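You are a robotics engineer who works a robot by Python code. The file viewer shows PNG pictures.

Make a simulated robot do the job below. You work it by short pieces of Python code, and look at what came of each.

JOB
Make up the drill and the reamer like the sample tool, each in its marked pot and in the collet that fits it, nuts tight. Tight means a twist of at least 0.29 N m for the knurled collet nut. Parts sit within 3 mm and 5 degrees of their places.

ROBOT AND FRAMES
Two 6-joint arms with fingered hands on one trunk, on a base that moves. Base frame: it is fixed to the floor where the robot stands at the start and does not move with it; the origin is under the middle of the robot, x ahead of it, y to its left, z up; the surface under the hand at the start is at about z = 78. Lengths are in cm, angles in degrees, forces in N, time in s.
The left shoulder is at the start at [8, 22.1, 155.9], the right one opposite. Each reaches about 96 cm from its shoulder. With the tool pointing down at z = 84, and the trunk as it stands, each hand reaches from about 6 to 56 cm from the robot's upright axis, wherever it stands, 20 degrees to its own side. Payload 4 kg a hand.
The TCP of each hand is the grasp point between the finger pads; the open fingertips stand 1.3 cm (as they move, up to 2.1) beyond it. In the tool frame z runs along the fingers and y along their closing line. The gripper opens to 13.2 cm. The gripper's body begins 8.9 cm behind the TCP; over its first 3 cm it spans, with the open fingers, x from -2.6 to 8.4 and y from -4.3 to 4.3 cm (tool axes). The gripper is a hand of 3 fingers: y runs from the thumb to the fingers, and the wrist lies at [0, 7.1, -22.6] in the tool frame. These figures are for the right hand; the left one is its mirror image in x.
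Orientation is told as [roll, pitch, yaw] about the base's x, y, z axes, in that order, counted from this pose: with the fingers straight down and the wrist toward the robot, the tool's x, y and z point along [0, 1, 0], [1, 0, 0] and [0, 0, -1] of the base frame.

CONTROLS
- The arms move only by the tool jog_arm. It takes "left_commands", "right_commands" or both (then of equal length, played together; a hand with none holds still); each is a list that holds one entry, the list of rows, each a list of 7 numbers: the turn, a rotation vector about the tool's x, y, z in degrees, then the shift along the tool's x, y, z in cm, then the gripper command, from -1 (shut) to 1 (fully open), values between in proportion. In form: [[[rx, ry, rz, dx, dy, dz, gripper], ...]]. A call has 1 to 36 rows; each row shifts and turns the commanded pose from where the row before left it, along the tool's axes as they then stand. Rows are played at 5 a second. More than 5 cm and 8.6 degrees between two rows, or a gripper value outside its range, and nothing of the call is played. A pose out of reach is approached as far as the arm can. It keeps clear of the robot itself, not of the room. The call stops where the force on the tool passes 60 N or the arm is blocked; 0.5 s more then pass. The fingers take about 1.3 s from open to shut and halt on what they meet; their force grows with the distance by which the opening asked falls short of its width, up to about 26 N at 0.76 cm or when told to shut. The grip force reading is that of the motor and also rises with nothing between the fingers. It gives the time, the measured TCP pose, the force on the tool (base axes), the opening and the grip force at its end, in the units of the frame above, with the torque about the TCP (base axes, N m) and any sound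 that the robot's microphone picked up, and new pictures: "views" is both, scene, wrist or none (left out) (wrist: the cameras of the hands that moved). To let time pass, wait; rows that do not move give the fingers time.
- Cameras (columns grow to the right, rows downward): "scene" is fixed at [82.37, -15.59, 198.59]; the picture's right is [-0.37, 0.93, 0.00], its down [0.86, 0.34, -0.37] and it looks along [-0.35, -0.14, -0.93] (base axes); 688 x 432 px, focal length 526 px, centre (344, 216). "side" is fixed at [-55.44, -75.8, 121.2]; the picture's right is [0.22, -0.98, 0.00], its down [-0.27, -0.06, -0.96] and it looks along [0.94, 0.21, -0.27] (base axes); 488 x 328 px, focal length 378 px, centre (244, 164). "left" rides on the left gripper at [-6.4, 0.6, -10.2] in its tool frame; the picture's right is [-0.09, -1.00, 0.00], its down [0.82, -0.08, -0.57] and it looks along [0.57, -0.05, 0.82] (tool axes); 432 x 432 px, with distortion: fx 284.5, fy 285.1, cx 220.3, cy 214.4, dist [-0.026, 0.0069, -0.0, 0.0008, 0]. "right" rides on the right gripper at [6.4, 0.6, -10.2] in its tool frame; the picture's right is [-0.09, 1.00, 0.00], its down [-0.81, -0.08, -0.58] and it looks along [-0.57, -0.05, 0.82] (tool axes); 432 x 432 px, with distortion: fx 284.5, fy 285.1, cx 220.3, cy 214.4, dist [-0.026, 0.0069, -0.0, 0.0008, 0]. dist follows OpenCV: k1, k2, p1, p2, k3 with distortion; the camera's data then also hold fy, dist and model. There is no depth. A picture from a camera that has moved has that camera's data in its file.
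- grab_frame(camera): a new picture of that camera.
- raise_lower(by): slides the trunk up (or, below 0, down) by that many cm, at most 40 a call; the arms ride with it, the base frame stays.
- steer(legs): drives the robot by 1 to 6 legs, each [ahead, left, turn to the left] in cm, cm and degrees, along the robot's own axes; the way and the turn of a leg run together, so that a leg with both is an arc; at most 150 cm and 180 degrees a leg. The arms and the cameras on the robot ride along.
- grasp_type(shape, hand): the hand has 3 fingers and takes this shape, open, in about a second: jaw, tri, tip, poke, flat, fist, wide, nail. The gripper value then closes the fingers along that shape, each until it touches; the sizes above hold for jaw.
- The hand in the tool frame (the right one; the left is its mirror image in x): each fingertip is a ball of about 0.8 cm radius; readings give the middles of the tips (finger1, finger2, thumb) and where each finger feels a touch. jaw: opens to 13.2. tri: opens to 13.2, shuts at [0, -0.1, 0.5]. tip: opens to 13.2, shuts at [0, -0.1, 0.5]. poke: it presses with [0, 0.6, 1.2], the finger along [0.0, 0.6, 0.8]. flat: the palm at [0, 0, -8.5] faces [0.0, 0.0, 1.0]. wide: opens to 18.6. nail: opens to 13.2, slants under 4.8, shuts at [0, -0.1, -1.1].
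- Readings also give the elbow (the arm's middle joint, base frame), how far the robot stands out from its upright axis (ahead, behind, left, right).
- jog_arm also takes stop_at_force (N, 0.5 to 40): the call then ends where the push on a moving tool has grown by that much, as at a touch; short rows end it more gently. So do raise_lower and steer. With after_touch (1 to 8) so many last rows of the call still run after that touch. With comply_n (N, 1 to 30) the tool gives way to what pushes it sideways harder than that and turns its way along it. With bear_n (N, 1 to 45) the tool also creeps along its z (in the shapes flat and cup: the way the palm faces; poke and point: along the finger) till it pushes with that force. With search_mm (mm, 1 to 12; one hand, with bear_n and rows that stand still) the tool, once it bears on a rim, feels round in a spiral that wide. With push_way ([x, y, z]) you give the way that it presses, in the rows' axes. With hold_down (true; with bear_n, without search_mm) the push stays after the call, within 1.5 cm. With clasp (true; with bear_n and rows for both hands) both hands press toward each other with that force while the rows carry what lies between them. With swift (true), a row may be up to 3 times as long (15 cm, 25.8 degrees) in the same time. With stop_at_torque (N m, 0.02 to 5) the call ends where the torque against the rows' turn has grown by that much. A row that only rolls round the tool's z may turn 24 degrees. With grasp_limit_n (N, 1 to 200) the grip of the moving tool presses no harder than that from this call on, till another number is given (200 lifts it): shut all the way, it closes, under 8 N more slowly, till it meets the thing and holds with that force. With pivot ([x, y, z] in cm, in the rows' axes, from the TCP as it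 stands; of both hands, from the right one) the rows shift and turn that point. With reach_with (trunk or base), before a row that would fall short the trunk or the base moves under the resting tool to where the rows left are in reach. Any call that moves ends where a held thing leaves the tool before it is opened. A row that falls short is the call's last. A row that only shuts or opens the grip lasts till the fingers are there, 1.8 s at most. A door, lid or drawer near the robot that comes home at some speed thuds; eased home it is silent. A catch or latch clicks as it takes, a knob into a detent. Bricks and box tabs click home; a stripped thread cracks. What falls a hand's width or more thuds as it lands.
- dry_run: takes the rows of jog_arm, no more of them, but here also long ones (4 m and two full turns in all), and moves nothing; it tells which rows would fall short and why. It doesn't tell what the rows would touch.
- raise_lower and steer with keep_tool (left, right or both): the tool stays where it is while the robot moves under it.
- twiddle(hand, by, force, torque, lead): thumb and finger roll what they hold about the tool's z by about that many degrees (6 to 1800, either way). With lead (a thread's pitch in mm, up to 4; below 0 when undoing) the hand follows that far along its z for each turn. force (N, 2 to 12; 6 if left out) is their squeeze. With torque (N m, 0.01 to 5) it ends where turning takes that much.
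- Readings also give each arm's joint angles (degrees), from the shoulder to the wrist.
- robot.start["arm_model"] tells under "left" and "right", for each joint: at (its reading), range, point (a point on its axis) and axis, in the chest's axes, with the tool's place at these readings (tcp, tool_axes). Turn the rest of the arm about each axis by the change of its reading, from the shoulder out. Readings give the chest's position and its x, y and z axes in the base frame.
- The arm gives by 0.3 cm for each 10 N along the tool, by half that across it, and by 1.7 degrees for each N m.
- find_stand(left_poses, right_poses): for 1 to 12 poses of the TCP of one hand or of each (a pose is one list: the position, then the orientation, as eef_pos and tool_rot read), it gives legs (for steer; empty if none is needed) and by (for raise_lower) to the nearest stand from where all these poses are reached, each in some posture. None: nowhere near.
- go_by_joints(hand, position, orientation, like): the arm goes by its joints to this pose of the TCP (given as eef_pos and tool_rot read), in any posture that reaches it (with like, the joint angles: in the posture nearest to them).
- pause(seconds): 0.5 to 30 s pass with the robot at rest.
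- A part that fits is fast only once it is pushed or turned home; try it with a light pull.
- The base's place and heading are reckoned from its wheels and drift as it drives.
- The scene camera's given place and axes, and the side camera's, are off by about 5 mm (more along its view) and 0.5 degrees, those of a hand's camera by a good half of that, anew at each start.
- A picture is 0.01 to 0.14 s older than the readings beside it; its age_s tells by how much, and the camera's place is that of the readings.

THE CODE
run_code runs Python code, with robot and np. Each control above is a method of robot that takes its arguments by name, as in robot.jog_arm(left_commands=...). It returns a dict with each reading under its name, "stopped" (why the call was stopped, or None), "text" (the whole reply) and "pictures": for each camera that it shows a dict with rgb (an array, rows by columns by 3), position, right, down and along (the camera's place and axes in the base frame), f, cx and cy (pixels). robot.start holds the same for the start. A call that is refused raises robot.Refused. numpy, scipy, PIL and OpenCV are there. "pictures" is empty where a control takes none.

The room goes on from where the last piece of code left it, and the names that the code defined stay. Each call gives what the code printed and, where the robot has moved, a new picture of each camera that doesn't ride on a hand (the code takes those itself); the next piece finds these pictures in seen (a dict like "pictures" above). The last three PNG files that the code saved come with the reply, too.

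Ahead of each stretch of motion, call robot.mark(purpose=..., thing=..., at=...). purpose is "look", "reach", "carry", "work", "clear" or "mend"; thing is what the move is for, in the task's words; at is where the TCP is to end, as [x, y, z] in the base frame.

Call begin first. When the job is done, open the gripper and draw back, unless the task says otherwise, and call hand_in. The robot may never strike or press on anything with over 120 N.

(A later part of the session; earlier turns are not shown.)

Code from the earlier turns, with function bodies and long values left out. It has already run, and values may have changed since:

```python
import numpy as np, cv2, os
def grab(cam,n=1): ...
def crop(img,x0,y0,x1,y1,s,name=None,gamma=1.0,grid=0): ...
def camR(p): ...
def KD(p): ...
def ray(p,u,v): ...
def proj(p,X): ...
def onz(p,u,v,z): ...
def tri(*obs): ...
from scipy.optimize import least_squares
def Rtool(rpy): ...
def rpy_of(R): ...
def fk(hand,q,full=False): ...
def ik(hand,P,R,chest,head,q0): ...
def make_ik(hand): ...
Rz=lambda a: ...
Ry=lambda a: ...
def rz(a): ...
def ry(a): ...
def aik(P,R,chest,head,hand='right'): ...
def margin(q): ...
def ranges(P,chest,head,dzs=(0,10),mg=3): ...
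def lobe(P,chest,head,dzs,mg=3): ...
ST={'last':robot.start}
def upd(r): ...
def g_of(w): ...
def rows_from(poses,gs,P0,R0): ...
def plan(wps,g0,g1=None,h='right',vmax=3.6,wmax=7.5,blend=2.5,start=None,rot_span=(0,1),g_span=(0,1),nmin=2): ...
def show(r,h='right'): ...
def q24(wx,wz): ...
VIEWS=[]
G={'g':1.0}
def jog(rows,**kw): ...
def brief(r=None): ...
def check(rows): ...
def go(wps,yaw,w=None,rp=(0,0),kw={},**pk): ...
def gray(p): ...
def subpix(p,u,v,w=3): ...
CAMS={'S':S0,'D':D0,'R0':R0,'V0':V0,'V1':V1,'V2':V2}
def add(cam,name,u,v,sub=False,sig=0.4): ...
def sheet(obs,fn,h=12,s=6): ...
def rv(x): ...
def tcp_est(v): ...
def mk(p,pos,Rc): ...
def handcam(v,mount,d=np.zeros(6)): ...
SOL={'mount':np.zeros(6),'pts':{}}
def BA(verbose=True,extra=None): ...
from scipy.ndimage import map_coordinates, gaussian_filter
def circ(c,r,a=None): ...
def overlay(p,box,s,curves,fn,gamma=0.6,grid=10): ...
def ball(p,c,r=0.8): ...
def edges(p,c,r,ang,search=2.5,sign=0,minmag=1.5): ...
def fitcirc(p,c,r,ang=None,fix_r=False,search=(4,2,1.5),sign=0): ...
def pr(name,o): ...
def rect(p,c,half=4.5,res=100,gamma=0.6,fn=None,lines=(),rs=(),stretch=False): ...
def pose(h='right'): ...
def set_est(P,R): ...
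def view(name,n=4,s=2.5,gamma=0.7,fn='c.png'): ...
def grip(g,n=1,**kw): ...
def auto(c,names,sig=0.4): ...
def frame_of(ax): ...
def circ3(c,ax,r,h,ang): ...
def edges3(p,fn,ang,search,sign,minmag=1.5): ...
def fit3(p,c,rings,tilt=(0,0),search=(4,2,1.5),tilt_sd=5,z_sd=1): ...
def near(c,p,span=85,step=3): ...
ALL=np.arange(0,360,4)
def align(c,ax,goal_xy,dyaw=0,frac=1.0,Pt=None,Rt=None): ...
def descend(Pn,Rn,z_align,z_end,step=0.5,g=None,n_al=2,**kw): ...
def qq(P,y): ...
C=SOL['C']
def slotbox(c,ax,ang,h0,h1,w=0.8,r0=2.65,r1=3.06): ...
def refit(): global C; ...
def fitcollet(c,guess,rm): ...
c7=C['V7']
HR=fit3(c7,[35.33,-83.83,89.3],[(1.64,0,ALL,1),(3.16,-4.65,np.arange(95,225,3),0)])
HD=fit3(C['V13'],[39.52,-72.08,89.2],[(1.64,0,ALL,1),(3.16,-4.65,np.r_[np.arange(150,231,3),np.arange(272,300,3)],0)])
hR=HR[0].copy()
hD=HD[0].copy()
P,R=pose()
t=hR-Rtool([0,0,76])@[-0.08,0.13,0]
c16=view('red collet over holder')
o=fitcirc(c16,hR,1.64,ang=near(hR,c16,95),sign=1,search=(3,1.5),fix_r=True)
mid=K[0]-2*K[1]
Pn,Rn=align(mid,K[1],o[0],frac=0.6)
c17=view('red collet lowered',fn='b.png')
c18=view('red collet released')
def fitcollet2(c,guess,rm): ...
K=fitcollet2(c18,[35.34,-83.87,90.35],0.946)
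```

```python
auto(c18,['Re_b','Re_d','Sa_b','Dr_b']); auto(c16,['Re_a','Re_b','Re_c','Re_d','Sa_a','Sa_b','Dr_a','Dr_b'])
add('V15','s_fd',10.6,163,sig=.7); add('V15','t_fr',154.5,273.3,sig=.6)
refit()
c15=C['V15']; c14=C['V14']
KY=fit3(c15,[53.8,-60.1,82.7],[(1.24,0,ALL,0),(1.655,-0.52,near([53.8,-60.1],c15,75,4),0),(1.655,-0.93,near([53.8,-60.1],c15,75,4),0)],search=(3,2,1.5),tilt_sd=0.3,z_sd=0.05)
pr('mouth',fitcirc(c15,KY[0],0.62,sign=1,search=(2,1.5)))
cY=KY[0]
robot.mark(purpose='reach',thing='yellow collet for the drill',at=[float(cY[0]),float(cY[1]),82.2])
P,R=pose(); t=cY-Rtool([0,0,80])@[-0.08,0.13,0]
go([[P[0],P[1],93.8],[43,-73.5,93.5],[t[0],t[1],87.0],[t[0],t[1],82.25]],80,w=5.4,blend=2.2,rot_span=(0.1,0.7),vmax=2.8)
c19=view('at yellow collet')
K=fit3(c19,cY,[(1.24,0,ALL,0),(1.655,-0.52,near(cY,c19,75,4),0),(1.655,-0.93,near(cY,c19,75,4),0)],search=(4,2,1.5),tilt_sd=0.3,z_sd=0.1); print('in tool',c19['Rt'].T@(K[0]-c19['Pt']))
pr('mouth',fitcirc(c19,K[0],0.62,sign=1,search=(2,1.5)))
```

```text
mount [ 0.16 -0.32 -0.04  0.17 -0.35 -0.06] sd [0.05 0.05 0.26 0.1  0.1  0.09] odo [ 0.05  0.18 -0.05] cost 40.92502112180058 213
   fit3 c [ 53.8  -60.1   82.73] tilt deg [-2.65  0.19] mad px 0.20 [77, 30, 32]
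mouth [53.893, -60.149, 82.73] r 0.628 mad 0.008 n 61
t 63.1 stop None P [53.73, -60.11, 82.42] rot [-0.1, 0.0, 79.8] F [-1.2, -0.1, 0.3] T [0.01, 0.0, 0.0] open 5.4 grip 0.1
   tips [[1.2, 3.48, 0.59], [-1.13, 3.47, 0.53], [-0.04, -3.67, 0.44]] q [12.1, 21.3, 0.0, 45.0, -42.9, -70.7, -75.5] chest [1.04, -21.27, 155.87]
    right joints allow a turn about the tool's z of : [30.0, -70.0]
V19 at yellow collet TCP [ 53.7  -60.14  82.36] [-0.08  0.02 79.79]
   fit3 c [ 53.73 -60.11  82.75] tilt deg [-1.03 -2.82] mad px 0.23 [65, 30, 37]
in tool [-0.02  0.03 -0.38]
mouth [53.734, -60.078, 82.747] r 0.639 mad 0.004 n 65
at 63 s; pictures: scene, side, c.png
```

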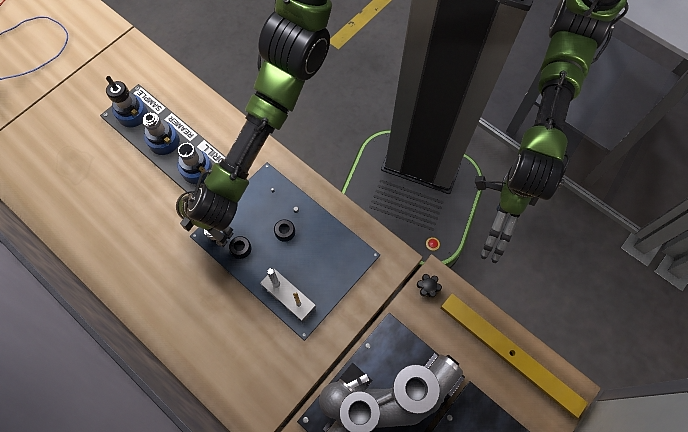

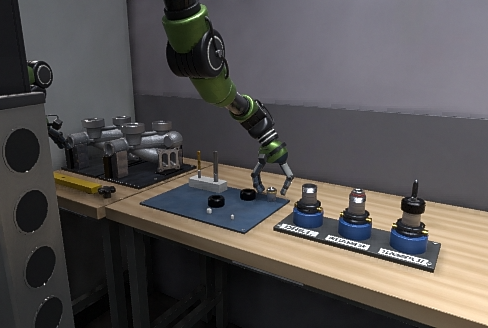

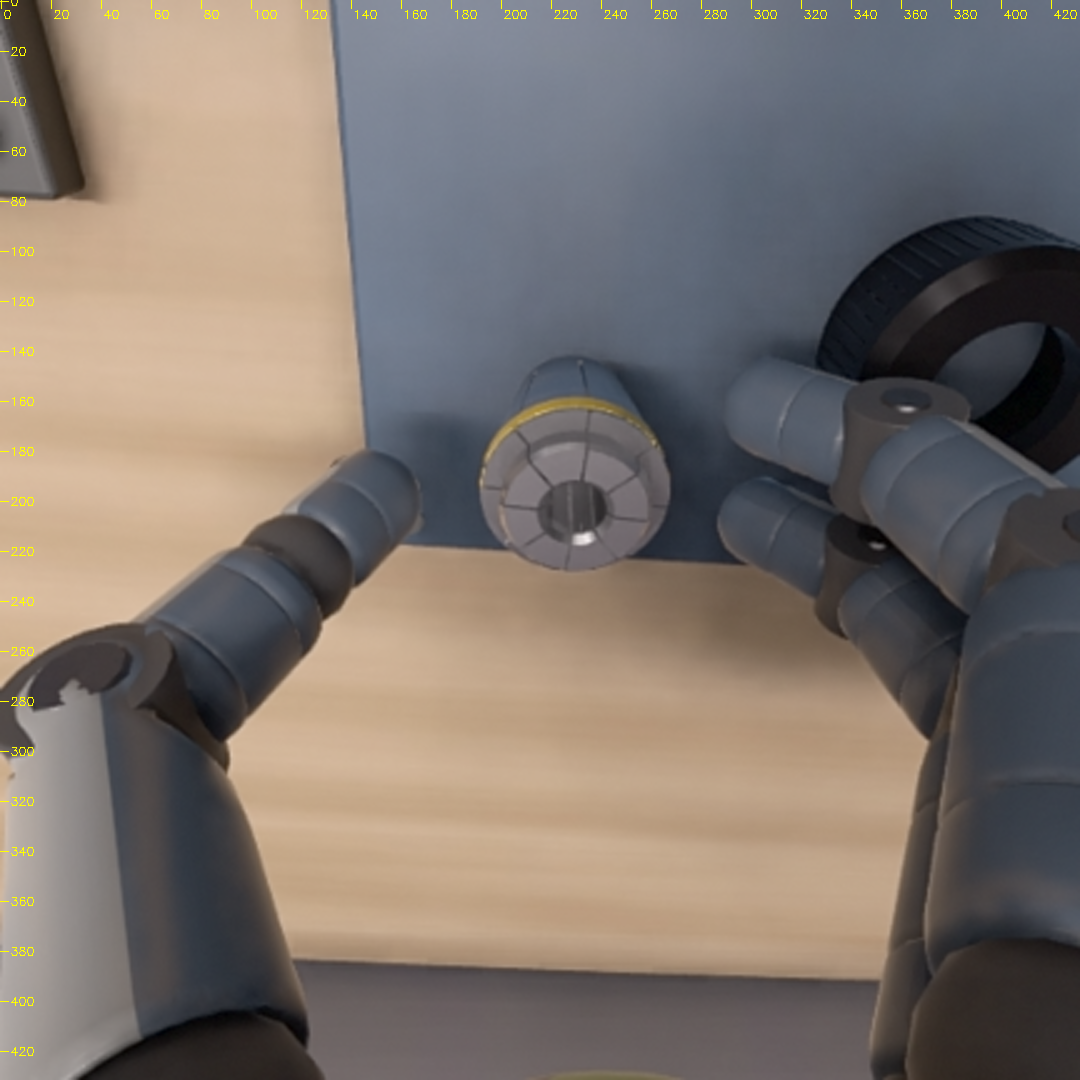

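```python
jog([[0,0,0,0.04,-0.08,0.13,g_of(4.4)],[0,0,0,0,0,0,-1],[0,0,0,0,0,0,-1]],grasp_limit_n=14); brief()
c20=view('yellow collet gripped',fn='b.png')
assert 2.0<ST['last']['right_opening']<3.0 and len(ST['last'].get('right_touch',[]))>=3
robot.mark(purpose='carry',thing='yellow collet into the holder in the DRILL pot',at=[39.5,-72.2,90.8])
P,R=pose(); t=hD-Rtool([0,0,80])@[-0.1,0.13,0]
go([[P[0],P[1],86.8],[47.5,-65.3,94.3],[t[0],t[1],93.9]],80,vmax=3.0,blend=2.5)
c21=view('yellow collet over holder')
K=fitcollet(c21,c21['Pt']+c21['Rt']@[-0.1,0.13,-0.6],0.64); print('in tool',c21['Rt'].T@(K[0]-c21['Pt']),'bottom',K[0]-4*K[1])
o=fitcirc(c21,hD,1.64,ang=near(hD,c21,95),sign=1,search=(3,1.5),fix_r=True); pr('holder',o)
overlay(c21,(170,100,290,250),7,K[2]+[circ(o[0],1.64)],'a.png',gamma=0.7)
```

```text
t 65.4 stop None P [53.57, -60.36, 82.29] rot [-0.2, 0.0, 79.8] F [-0.6, 0.0, 0.2] T [0.03, -0.03, 0.0] open 2.5 grip 10.3
   tips [[1.19, 1.85, 0.55], [-1.17, 1.93, 0.5], [0.07, -1.99, 0.27]] q [12.2, 21.4, 0.0, 44.7, -42.9, -70.4, -75.4] chest [1.03, -21.27, 155.87]
    right_mean force : [-0.12, 0.08, 0.09]
    right_touch : [[0.76, 1.39, 0.44], [-0.9, 1.43, 0.43], [0.01, -1.43, 0.27]]
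    right joints allow a turn about the tool's z of : [30.0, -70.0]
V20 yellow collet gripped TCP [ 53.63 -60.25  82.34] [-0.16 -0.03 79.75]
t 68.0 stop None P [39.48, -72.24, 93.88] rot [0.1, -0.1, 80.3] F [-0.7, 0.1, -2.5] T [0.01, 0.0, 0.01] open 2.37 grip 13.9
   tips [[1.19, 1.85, 0.55], [-1.17, 1.93, 0.5], [-0.06, -1.9, 0.44]] q [34.7, 0.7, 0.0, 92.5, -36.7, -76.9, -111.7] chest [0.95, -21.37, 155.91]
    right_touch : [[0.9, 1.39, 0.44], [-0.85, 1.46, 0.39], [-0.04, -1.35, 0.31]]
    right joints allow a turn about the tool's z of : [60.0, -50.0]
V21 yellow collet over holder TCP [ 39.56 -72.21  93.8 ] [ 0.14 -0.16 80.28]
   fit3 c [ 39.74 -72.1   94.27] tilt deg [ 1.68 -0.23] mad px 0.10 [73, 27, 23]
in tool [-0.15  0.14 -0.47] bottom [ 39.62 -72.08  90.27]
holder [39.567, -72.069, 89.307] r 1.640 mad 0.005 n 57
at 68 s; pictures: scene, side, b.png, c.png, a.png
```

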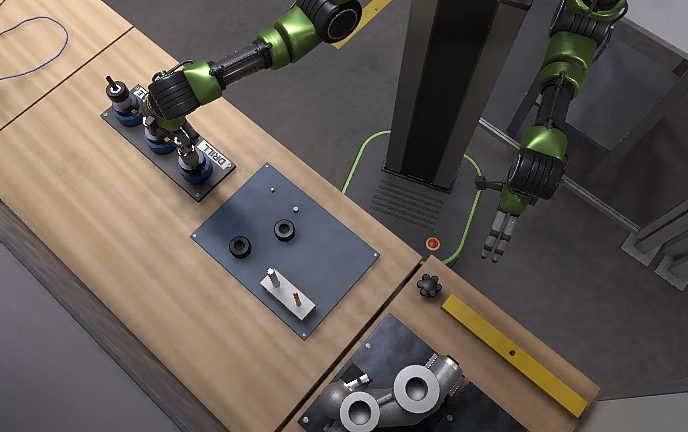

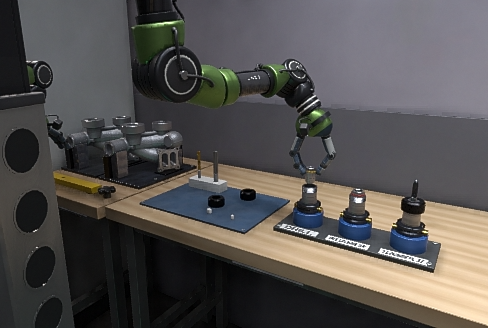

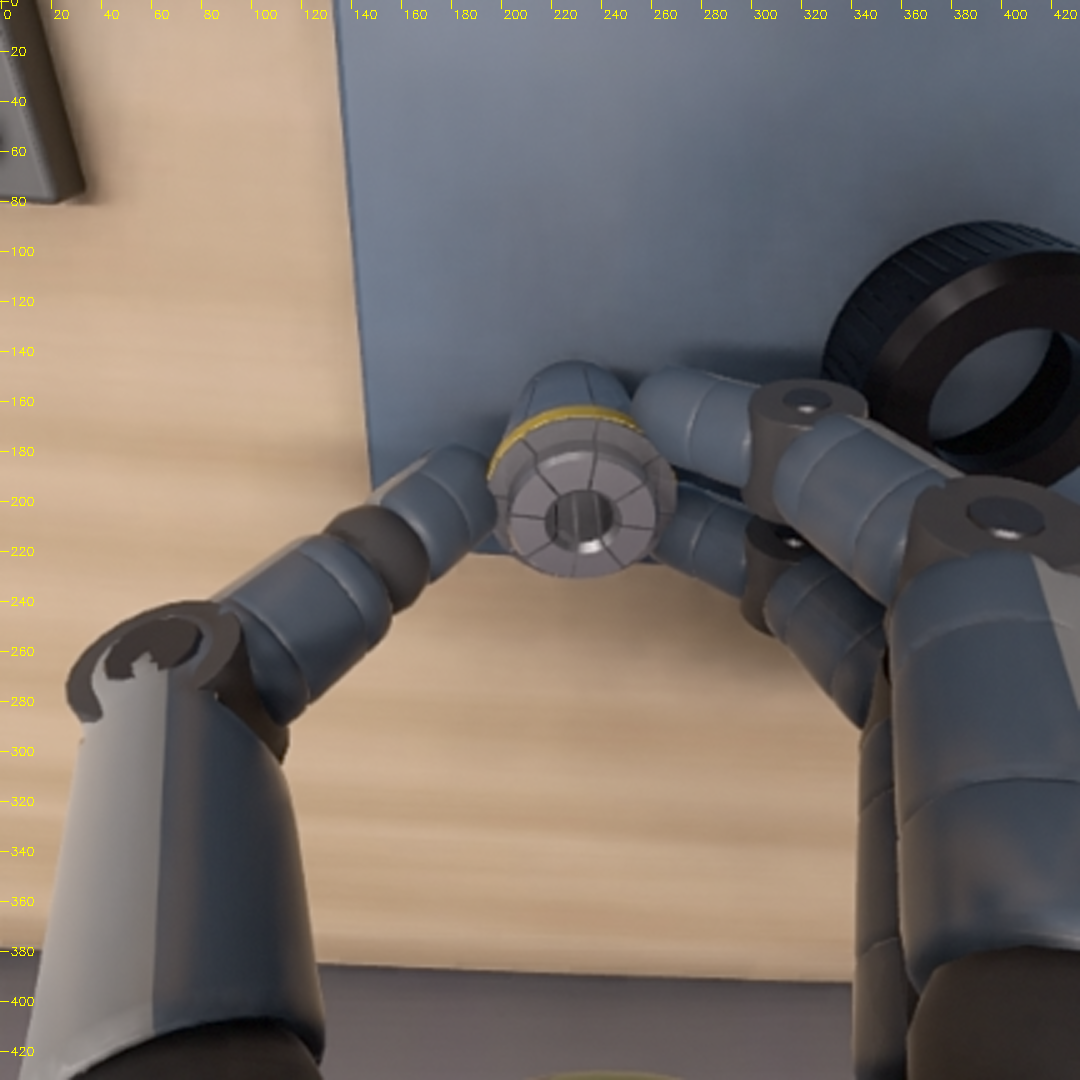

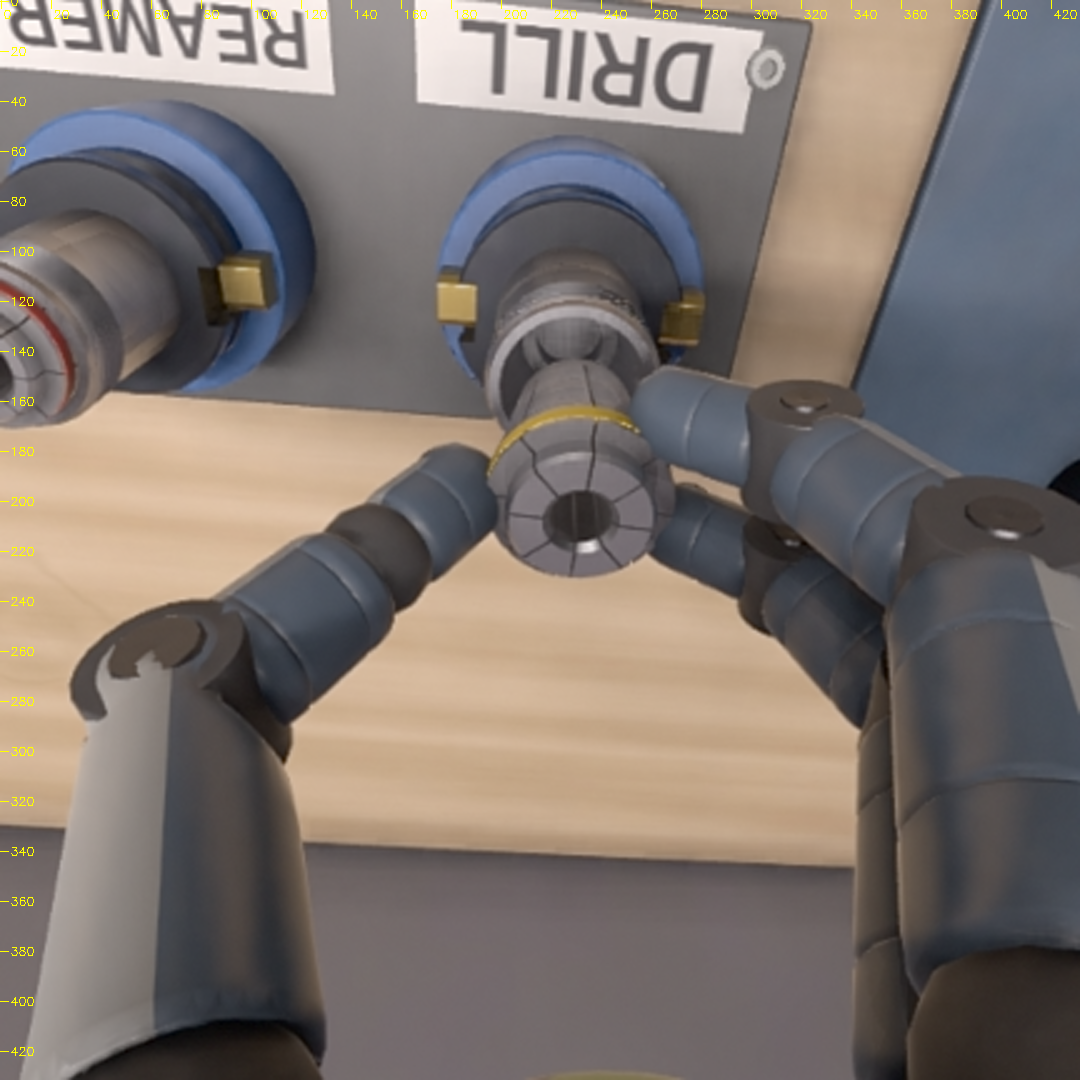

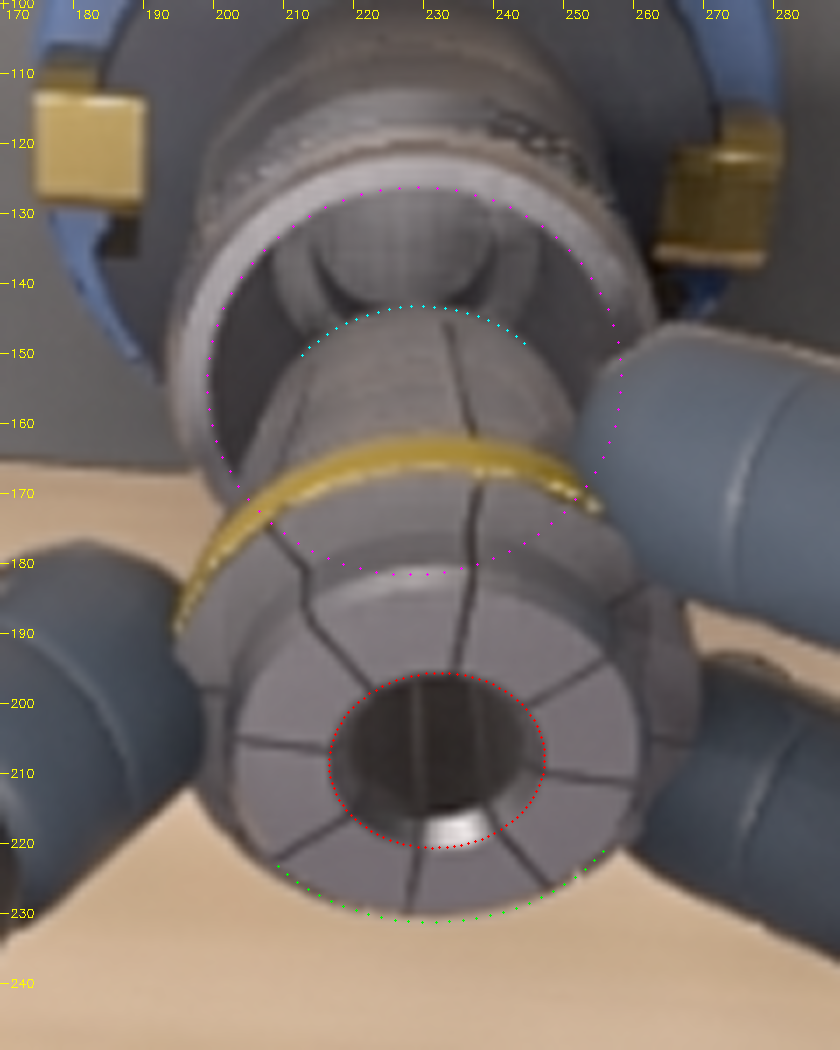

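```python
mid=K[0]-2*K[1]
Pn,Rn=align(mid,K[1],o[0],frac=0.4); print(Pn,rpy_of(Rn))
r=descend(Pn,Rn,93.1,90.85,step=0.5,stop_at_force=3)
if r['right_eef_pos'][2]<91.2:
    robot.mark(purpose='clear',thing='yellow collet in its holder',at=[39.45,-72.2,90.85])
    jog([[0,0,0,0,0,0,g_of(3.4)],[0,0,0,0,0,0,g_of(5.4)]]); brief()
c22=view('yellow collet released')
K=fitcollet2(c22,[39.55,-72.08,90.35],0.64)
overlay(c22,(170,100,290,250),7,K[2]+[circ(hD,1.88),circ(hD,1.64)],'a.png',gamma=0.7)
```

```text
[ 39.43 -72.19  93.8 ] [-0.54 -0.18 80.28]
t 69.8 stop None P [39.39, -72.27, 90.94] rot [-0.6, -0.1, 80.3] F [0.5, 0.3, 0.2] T [0.05, -0.03, 0.01] open 2.38 grip 14.1
   tips [[1.19, 1.85, 0.55], [-1.17, 1.93, 0.5], [-0.06, -1.9, 0.44]] q [35.0, 0.7, 0.0, 87.6, -37.2, -72.2, -108.4] chest [0.95, -21.36, 155.92]
    right_touch : [[0.9, 1.5, 0.4], [-0.92, 1.71, 0.67], [0.01, -1.43, 0.37]]
    right joints allow a turn about the tool's z of : [80.0, -50.0]
t 71.4 stop None P [39.37, -72.25, 90.91] rot [-0.7, -0.1, 80.3] F [0.6, -0.9, 0.1] T [-0.01, -0.02, -0.05] open 5.4 grip 0.0
   tips [[1.15, 3.5, 0.5], [-1.21, 3.48, 0.51], [-0.11, -3.54, 0.44]] q [35.0, 0.6, 0.0, 87.6, -37.2, -72.2, -108.3] chest [0.94, -21.34, 155.91]
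    right_mean force : [-0.01, -0.23, 0.22]
    right joints allow a turn about the tool's z of : [80.0, -50.0]
V22 yellow collet released TCP [ 39.41 -72.25  90.92] [-0.63 -0.13 80.28]
   fit3 c [ 39.46 -72.14  90.62] tilt deg [ 0.54 -1.24] mad px 0.18 [73, 25, 33]
at 71 s; pictures: scene, side, c.png, a.png
```

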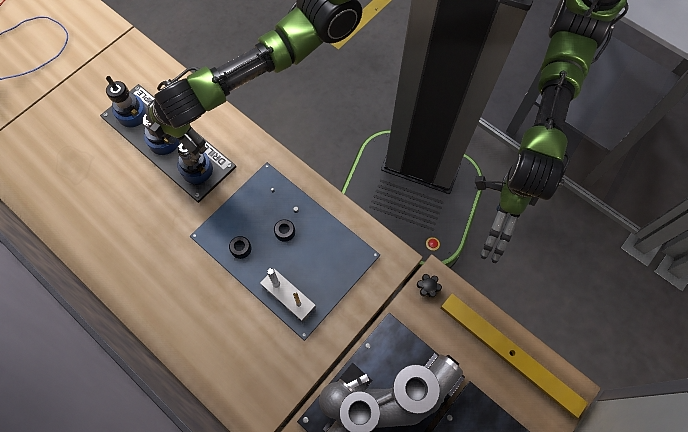

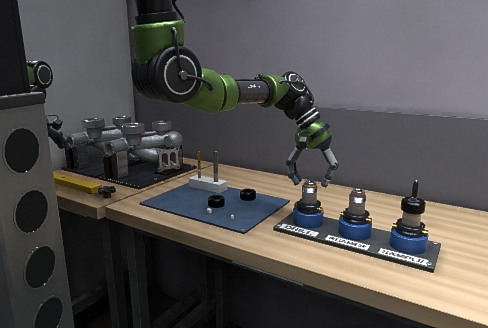

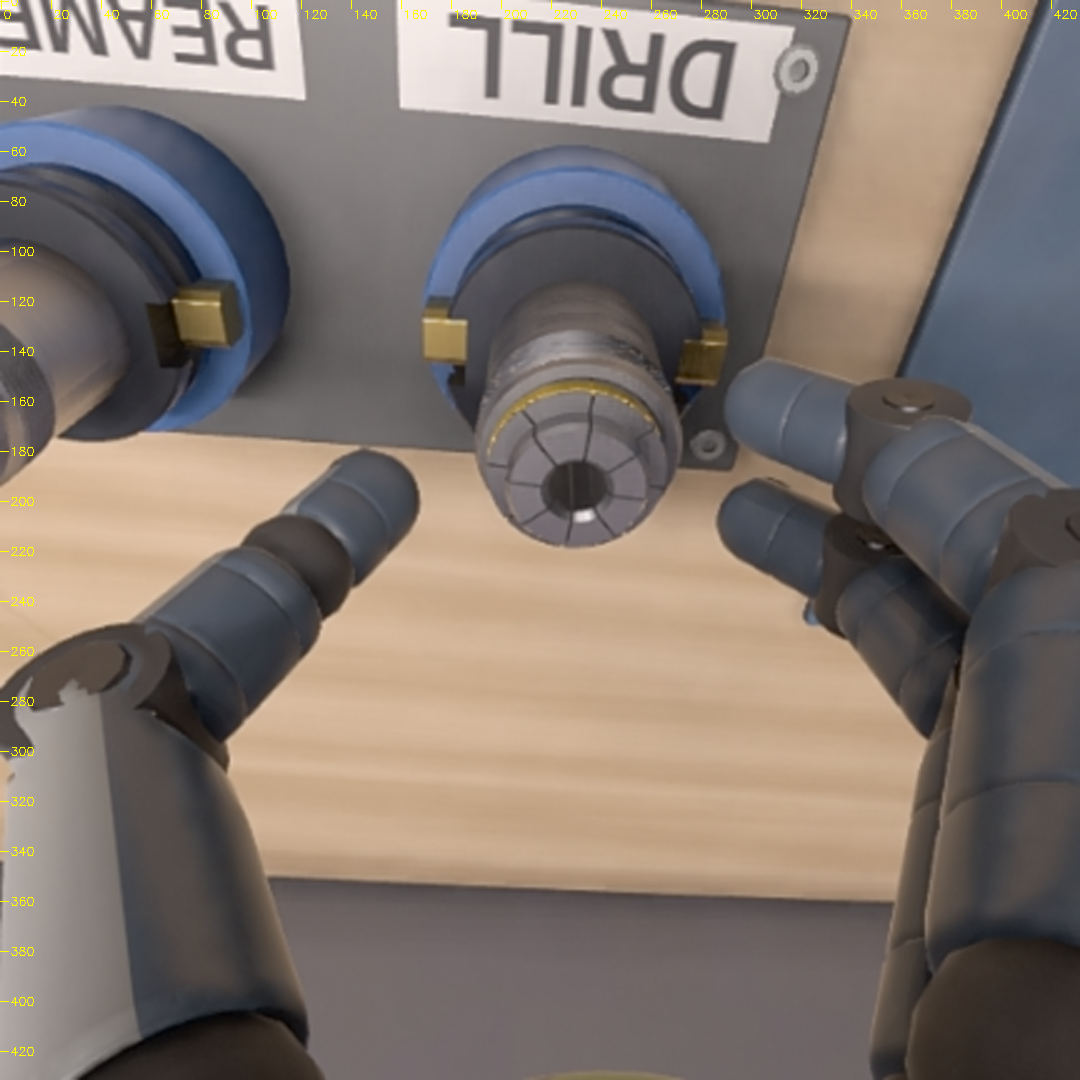

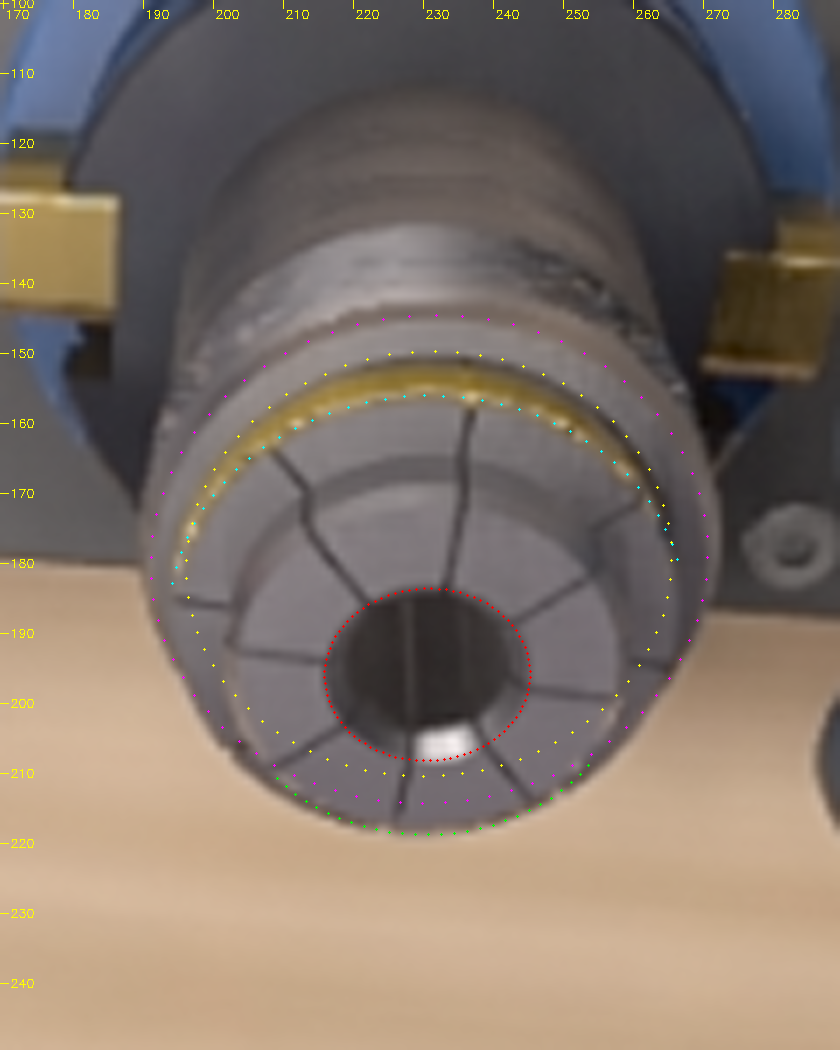

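```python
auto(c22,['Dr_b','Dr_d','Re_b']); add('V22','s_nd',318.3,27.4,sig=.6); add('V22','s_fd',282.6,177.5,sig=.6)
auto(c21,['Dr_b','Dr_d','Re_b']); add('V21','s_nd',306,27,sig=.6)
refit()
c2=C['V2']; c8=C['V8']; c3=C['V3']
oA=fitcirc(c2,SOL['pts']['hA'],1.64,sign=1); oB8=fitcirc(c8,[49.68,-35.1,SOL['pts']['hA'][2]],1.64,sign=1); pr('A',oA); pr('B',oB8)
def on_axis(c,ax_xy,pix):
    def f(x): return [np.hypot(*(onz(c,u,v,x[0])[:2]-ax_xy))-x[1] for u,v in pix]
    s=least_squares(f,[84,1]); return s.x,np.abs(s.fun).max()
print('disk',on_axis(c2,oA[0][:2],[(222.5,139),(225,144.3),(233.5,148.3),(242.5,144.5),(245.6,138.5)]))
print('ring inner',on_axis(c2,oA[0][:2],[(222.5,141),(225.5,149),(234,152.6),(243,149),(246.6,141)]))
print('ring outer',on_axis(c2,oA[0][:2],[(217.3,143),(222,153),(234,157.6),(246,153.3),(251.3,143)]))
crop(c2['rgbf'],205,125,268,190,14,'a.png',0.7,5)
crop(c8['rgbf'],192,120,265,195,12,'b.png',0.7,5)
def zat(c,xy,u,v,r=0):
    o,d=ray(c,u,v); t=((xy-o[:2])@d[:2])/(d[:2]@d[:2]); t-=r/np.linalg.norm(d[:2]); return (o+t*d)[2]
print('reamer flute start',zat(c8,SOL['pts']['reamfoot'][:2],214,254.3,0.8),zat(C['V9'],SOL['pts']['reamfoot'][:2],216,315,0.8),'drill',zat(c8,SOL['pts']['drillfoot'][:2],293,253,0.5))
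print({k:SOL['pts'][k] for k in['reamtop','reamfoot','drilltop','drillfoot','t_fr']})
sx=np.array([31.15,-95.6])
print('sample: collet top',zat(C['V0'],sx,355.8,297),'flute start',zat(C['V0'],sx,360,302.5,0.6),'tip',tri((C['S'],107.7,77.3),(C['D'],415.6,179.5)))
```

```text
mount [ 0.16 -0.32 -0.03  0.19 -0.33 -0.06] sd [0.05 0.05 0.26 0.1  0.09 0.09] odo [ 0.06  0.18 -0.04] cost 43.327556512565536 231
A [41.322, -51.473, 88.535] r 1.632 mad 0.006 n 90
B [49.737, -35.164, 88.535] r 1.633 mad 0.005 n 90
disk (array([84.59,  0.86]), np.float64(0.014249501302278311))
ring inner (array([85.4 ,  0.85]), np.float64(0.010528973284682719))
ring outer (array([85.48,  1.21]), np.float64(0.03310470796452947))
reamer flute start 84.63688994045147 84.53535706923546 drill 84.54624415981374
{'reamtop': array([ 59.83, -40.59,  92.03]), 'reamfoot': array([ 59.84, -40.53,  81.66]), 'drilltop': array([ 62.06, -33.98,  90.86]), 'drillfoot': array([ 62.27, -33.94,  81.66]), 't_fr': array([ 55.53, -64.56,  78.8 ])}
sample: collet top 90.45236313655457 flute start 91.38954821877115 tip (array([ 31.23, -95.49,  95.16]), [0.16, 0.16])
at 71 s; pictures: a.png, b.png
```

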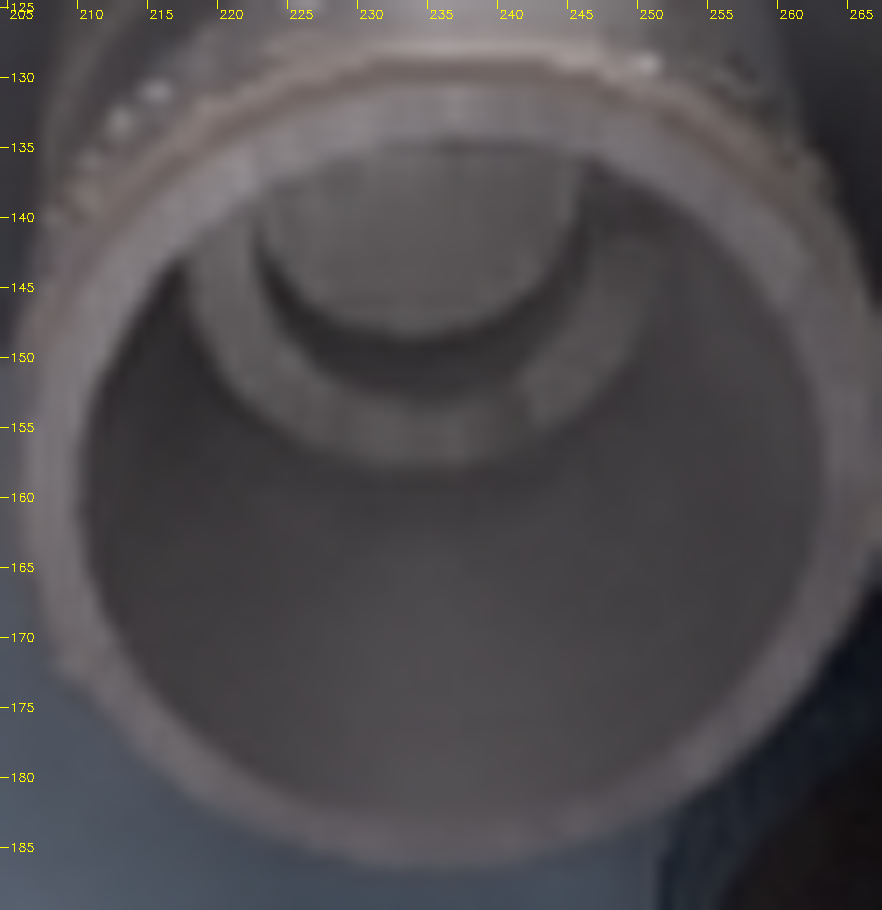

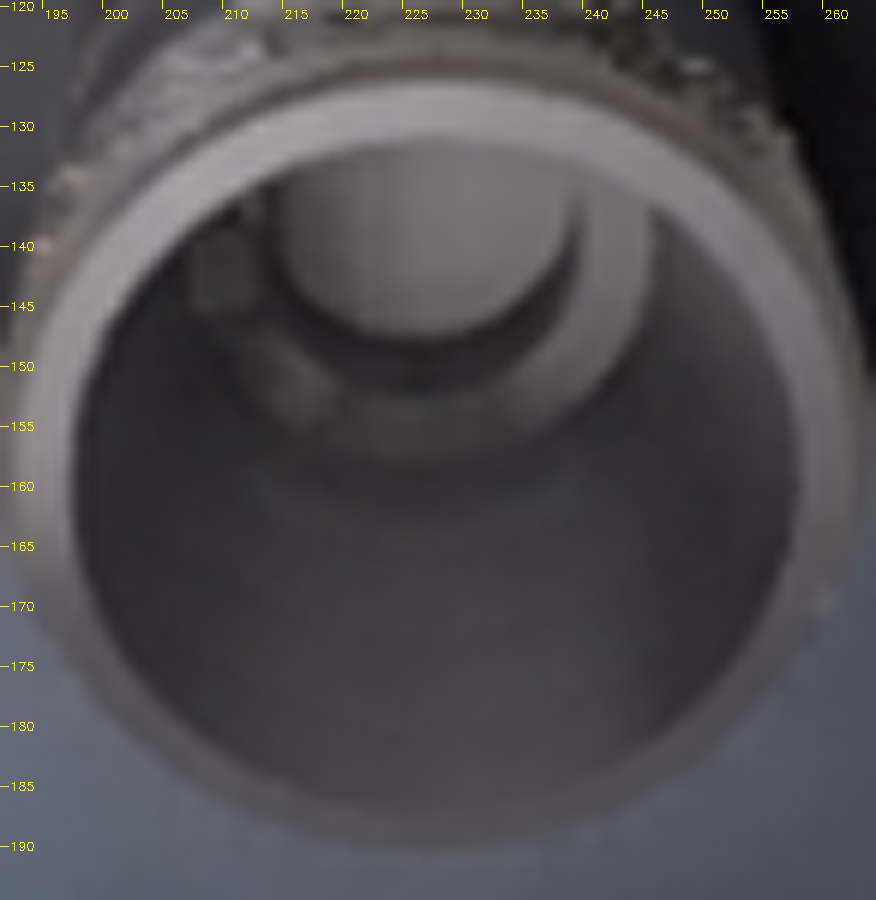

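```python
cX=SOL['C']
for k,nm in(('V8','nut1'),('V9','nut1'),('V3','nut2'),('V2','nut2')):
    pr(k+nm,fitcirc(cX[k],[46.7,-44.55,81.0] if nm=='nut1' else [54.55,-52.6,81.0],1.34,search=(3,1.5)))
n2=np.array([54.52,-52.6,81.0]); n1=np.array([46.68,-44.55,81.0])
for y in(100,105,110,115): print(y,qq([54.5,-52.6,80.3],y),qq([35.34,-83.85,93.5],y),qq([35.34,-83.85,90],y))
for y in(-5,0,5,10,15): print(y,qq([35.34,-83.85,90.5],y))
robot.mark(purpose='reach',thing='collet nut for the reamer',at=[54.5,-52.6,80.4])
e=pose()
r=upd(robot.grasp_type(shape='tip',hand='right')); brief(r); G['g']=1.0
P,R=pose()
go([[P[0],P[1],94.0],[45,-65,93],[54.5,-52.6,85.0]],108,w=7.2,blend=2.5,rot_span=(0.15,0.9),vmax=3,g_span=(0.1,0.8))
c23=view('over nut 2')
```

```text
V8nut1 [46.757, -44.606, 81.0] r 1.346 mad 0.008 n 90
V9nut1 [46.645, -44.607, 81.0] r 1.348 mad 0.007 n 90
V3nut2 [54.705, -52.556, 81.0] r 1.339 mad 0.015 n 83
V2nut2 [54.605, -52.55, 81.0] r 1.345 mad 0.014 n 80
100 [  3.07  19.14   0.    43.77 -45.62 -61.51 -80.86] [  52.84    6.24    0.     84.98  -20.81  -56.17 -146.62] [  52.84    7.03    0.     78.11  -22.48  -50.52 -143.83]
105 [  3.29  17.74   0.    45.93 -45.78 -58.7  -85.23] [  53.61    5.84    0.     85.47  -16.88  -54.39 -153.29] [  53.61    6.62    0.     78.62  -18.34  -48.61 -150.95]
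110 [  3.58  16.44   0.    47.88 -45.66 -55.75 -89.73] [  54.41    5.53    0.     85.85  -12.61  -52.98 -160.28] [  54.41    6.3     0.     79.02  -13.77  -47.08 -158.47]
115 [  3.94  15.24   0.    49.66 -45.22 -52.7  -94.42] [  55.23    5.31    0.     86.11   -8.06  -51.98 -167.51] [  55.23    6.08    0.     79.29   -8.83  -45.99 -166.34]
-5 [  50.68   27.64    0.     49.18  -28.52 -105.36  -46.22]
0 [  50.23   26.57    0.     50.92  -30.62 -103.76  -50.55]
5 [  49.82   25.46    0.     52.7   -32.54 -101.98  -54.83]
10 [  49.45   24.33    0.     54.5   -34.28 -100.04  -59.07]
15 [ 49.13  23.18   0.    56.31 -35.81 -97.93 -63.25]
t 72.3 stop None P [39.37, -72.25, 90.91] rot [-0.7, -0.1, 80.2] F [-0.9, 0.3, -0.2] T [0.01, -0.02, 0.01] open 13.21 grip 0.1
   tips [[1.27, 7.3, 0.65], [-1.2, 7.3, 0.65], [-0.03, -7.41, 0.46]] q [35.0, 0.6, 0.0, 87.6, -37.2, -72.2, -108.3] chest [0.94, -21.34, 155.91]
t 75.3 stop None P [54.4, -52.45, 84.99] rot [-0.1, 0.0, 108.1] F [-0.8, 0.3, -0.7] T [0.0, -0.02, 0.01] open 7.07 grip 0.1
   tips [[1.2, 4.27, 0.49], [-1.15, 4.34, 0.5], [-0.03, -4.44, 0.47]] q [3.4, 11.5, 0.0, 64.2, -41.1, -65.2, -97.1] chest [1.03, -21.3, 155.93]
    right joints allow a turn about the tool's z of : [140.0, -50.0]
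V23 over nut 2 TCP [ 54.48 -52.54  85.01] [ -0.01  -0.06 108.09]
at 75 s; pictures: scene, side, c.png
```

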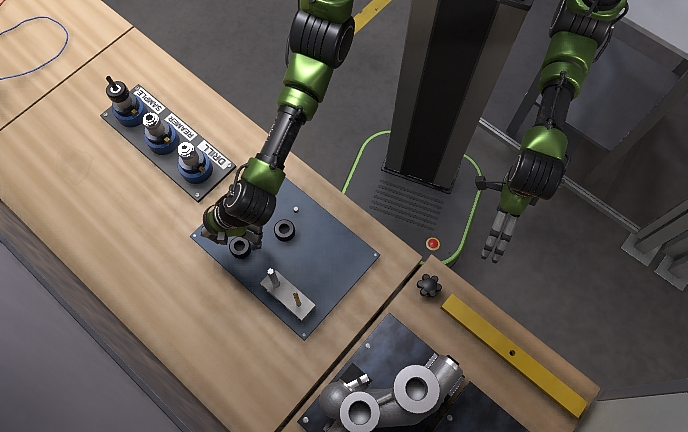

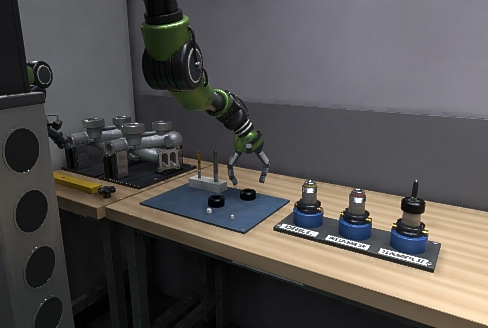

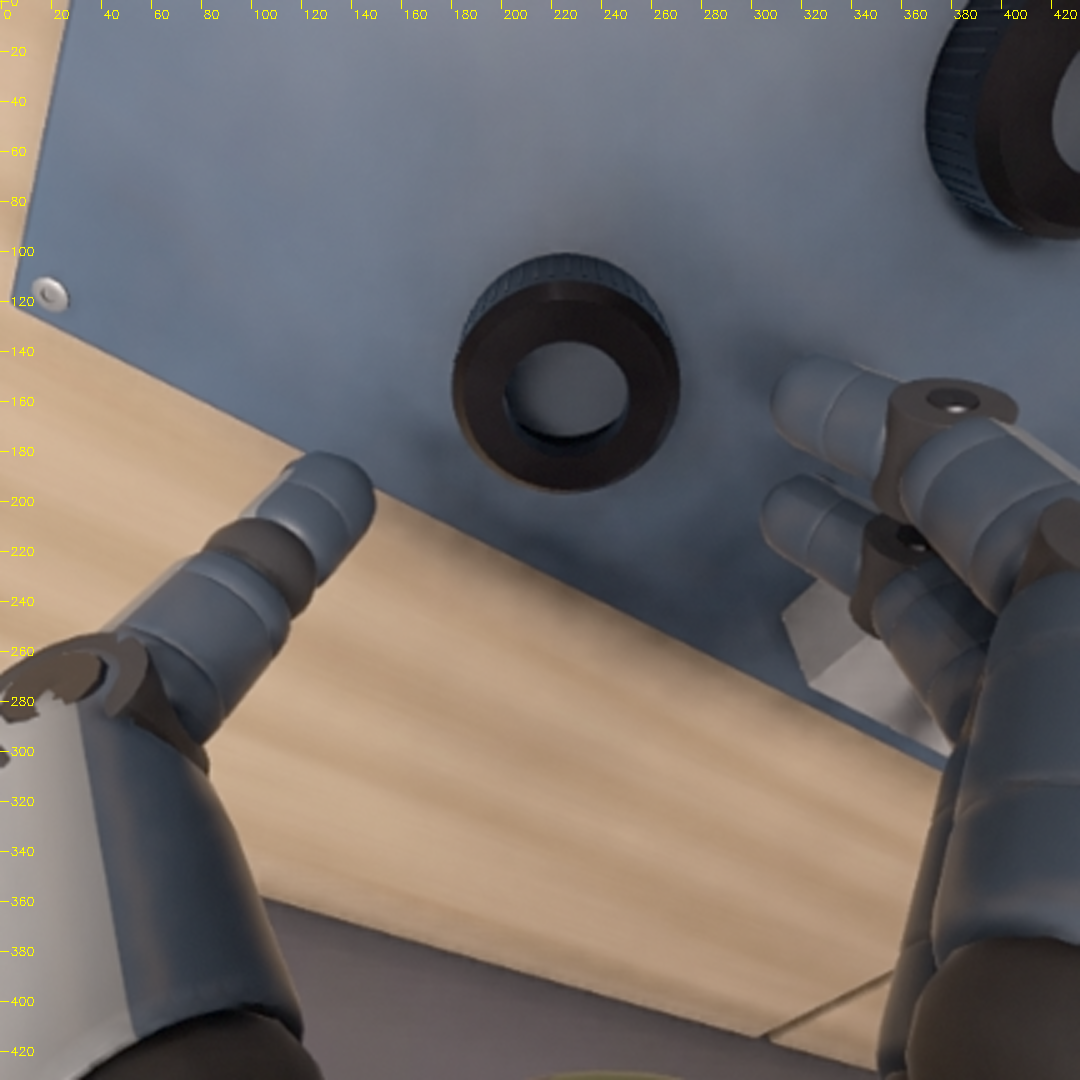

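```python
def tipfit(c,tip,side):
    uv=proj(c,ball(c,c['Pt']+c['Rt']@tip)); ctr=uv.mean(0); rad=np.linalg.norm(uv-ctr,axis=1).mean()
    im=gaussian_filter(255*(c['rgbf']/255)**0.7,(0.6,0.6,0)); E=[]
    a0=-45 if side=='thumb' else -150
    for a in np.radians(np.arange(a0-70,a0+71,5)):
        m=np.array([np.cos(a),np.sin(a)]); ss=np.arange(rad-7,rad+7,0.1); xy=ctr+np.outer(ss,m)
        prf=np.stack([map_coordinates(im[...,k],[xy[:,1],xy[:,0]],order=1) for k in range(3)],1)
        g=np.linalg.norm(prf[10:]-prf[:-10],axis=1); i=np.argmax(g); E.append(xy[i+5])
    return np.array(E)
data=[]
for k in('V0','V1','V5','V7','V16','V18','V21','V22','V23','V8','V14'):
    c=handcam(CAMS[k],SOL['mount'])
    for j,side in((0,'f'),(1,'f'),(2,'thumb')):
        if k in('V5','V16','V21'): continue
        data.append((k,j,CAMS[k]['tips'][j],tipfit(c,CAMS[k]['tips'][j],side)))
def res(x,show=False):
    out=[]
    for k,j,tip,E in data:
        m=SOL['mount'].copy(); m[:3]=x[:3]; c=handcam(CAMS[k],m); X=c['Pt']+c['Rt']@tip
        K,D=KD(c); xy=cv2.undistortPoints(E.reshape(-1,1,2),K,D)[:,0]; d=np.c_[xy,np.ones(len(xy))]@camR(c); d/=np.linalg.norm(d,axis=1)[:,None]
        e=np.linalg.norm(np.cross(d,X-c['position']),axis=1)-(x[3] if j<2 else x[4]); out.append(e)
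        if show: print(k,j,np.median(e).round(2),np.std(e).round(2),end=' | ')
    return np.concatenate(out)
s=least_squares(res,np.r_[SOL['mount'][:3],0.8,0.8],loss='cauchy',f_scale=0.04); print(s.x); res(s.x,True)
m=SOL['mount'].copy(); m[:3]=s.x[:3]; c=handcam(CAMS['V22'],m)
overlay(c,(100,130,350,240),5,[ball(c,c['Pt']+c['Rt']@t,s.x[3] if j<2 else s.x[4]) for j,t in enumerate(CAMS['V22']['tips'])],'a.png')
c=handcam(CAMS['V0'],m)
overlay(c,(20,120,432,240),3,[ball(c,c['Pt']+c['Rt']@t,s.x[3] if j<2 else s.x[4]) for j,t in enumerate(CAMS['V0']['tips'])],'b.png')
```

```text
[ 0.16 -0.23 -0.18  0.75  0.87]
V0 0 0.05 0.05 | V0 1 0.03 0.05 | V0 2 0.03 0.04 | V1 0 -0.0 0.08 | V1 1 0.02 0.01 | V1 2 -0.05 0.07 | V7 0 0.01 0.04 | V7 1 -0.04 0.05 | V7 2 -0.01 0.04 | V18 0 -0.12 0.1 | V18 1 -0.04 0.03 | V18 2 -0.02 0.02 | V22 0 -0.0 0.06 | V22 1 -0.01 0.04 | V22 2 0.02 0.04 | V23 0 -0.04 0.07 | V23 1 0.02 0.06 | V23 2 0.06 0.02 | V8 0 0.01 0.06 | V8 1 -0.03 0.04 | V8 2 -0.02 0.02 | V14 0 -0.04 0.12 | V14 1 0.01 0.05 | V14 2 -0.03 0.03 |
at 75 s; pictures: a.png, b.png
```

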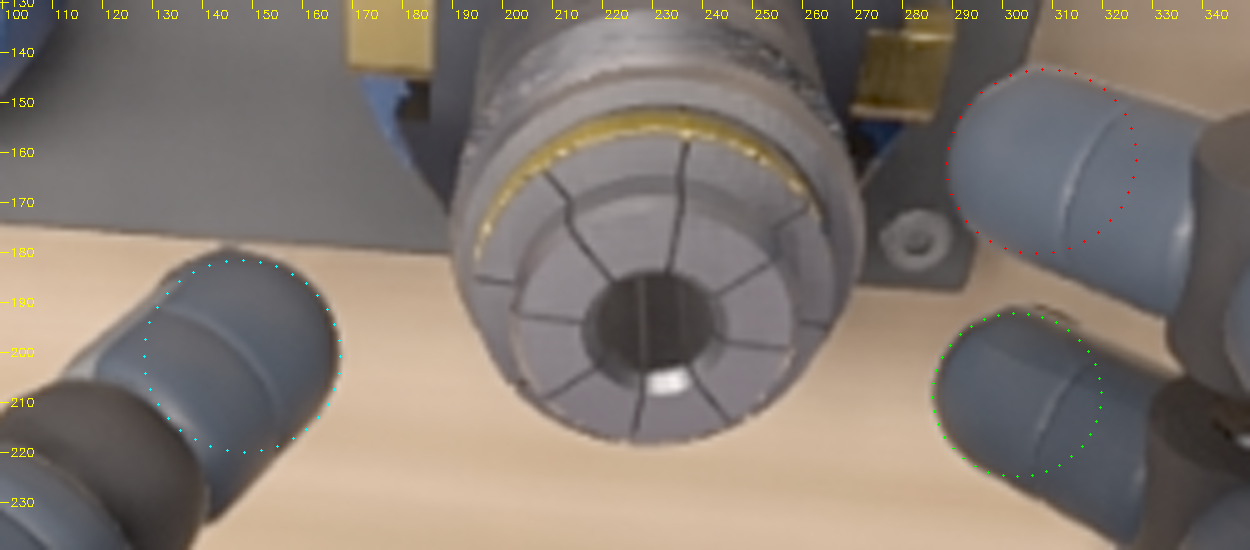

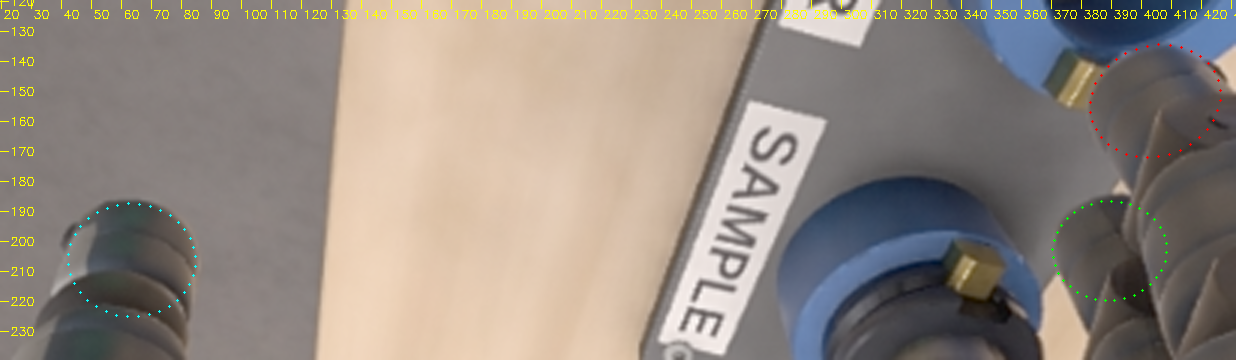

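```python
add('V23','t_fr',19.2,117,sig=.7)
EXTRA=lambda C,X,m:np.array([(m[2]+0.22)/0.04])
def refit():
    global C
    BA(False,EXTRA); C=SOL['C']
    for k in C: C[k]['key']=k
    k='V%d'%(len(VIEWS)-1)
    if k in C: set_est(C[k]['Pt'],C[k]['Rt'])
refit()
HR=fit3(C['V7'],[35.33,-83.83,89.5],[(1.64,0,ALL,1),(3.16,-4.65,np.arange(95,225,3),0)])
HD=fit3(C['V13'],[39.52,-72.08,89.5],[(1.64,0,ALL,1),(3.16,-4.65,np.r_[np.arange(150,231,3),np.arange(272,300,3)],0)])
hR=HR[0].copy(); hD=HD[0].copy()
pr('hR V16',fitcirc(C['V16'],hR,1.64,ang=near(hR,C['V16'],95),sign=1,search=(3,1.5),fix_r=True))
pr('hD V21',fitcirc(C['V21'],hD,1.64,ang=near(hD,C['V21'],95),sign=1,search=(3,1.5),fix_r=True))
c23=C['V23']
for z in(81.1,81.25,81.4):
    for k in('V23','V3','V2'): pr(k,fitcirc(C[k],[54.55,-52.56,z],1.34,search=(3,1.5)))
print(SOL['pts']['t_fr'])
o=fitcirc(c23,[54.55,-52.56,81.25],1.34,search=(3,1.5)); n2=o[0]
overlay(c23,(170,90,280,205),8,[circ(n2,1.345),circ(n2,2.25),circ(n2-[0,0,0.27],2.5),circ(n2-[0,0,2.27],2.5)],'a.png',gamma=0.45)
```

```text
mount [ 0.16 -0.32 -0.22  0.19 -0.33 -0.05] sd [0.05 0.05 0.04 0.1  0.09 0.09] odo [ 0.06  0.19 -0.04] cost 43.73081357622659 234
   fit3 c [ 35.35 -83.88  89.54] tilt deg [0.02 0.07] mad px 0.08 [90, 39]
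   fit3 c [ 39.53 -72.08  89.5 ] tilt deg [-0.05 -0.18] mad px 0.09 [90, 36]
hR V16 [35.342, -83.848, 89.536] r 1.640 mad 0.005 n 57
hD V21 [39.503, -72.092, 89.504] r 1.640 mad 0.005 n 57
V23 [54.504, -52.515, 81.1] r 1.299 mad 0.013 n 59
V3 [54.808, -52.552, 81.1] r 1.347 mad 0.015 n 82
V2 [54.677, -52.546, 81.1] r 1.350 mad 0.013 n 80
V23 [54.517, -52.532, 81.25] r 1.350 mad 0.005 n 77
V3 [54.623, -52.567, 81.25] r 1.332 mad 0.015 n 84
V2 [54.551, -52.562, 81.25] r 1.342 mad 0.013 n 80
V23 [54.45, -52.55, 81.4] r 1.335 mad 0.005 n 76
V3 [54.438, -52.583, 81.4] r 1.321 mad 0.017 n 85
V2 [54.424, -52.579, 81.4] r 1.333 mad 0.016 n 80
[ 55.52 -64.57  78.99]
at 75 s; pictures: a.png
```

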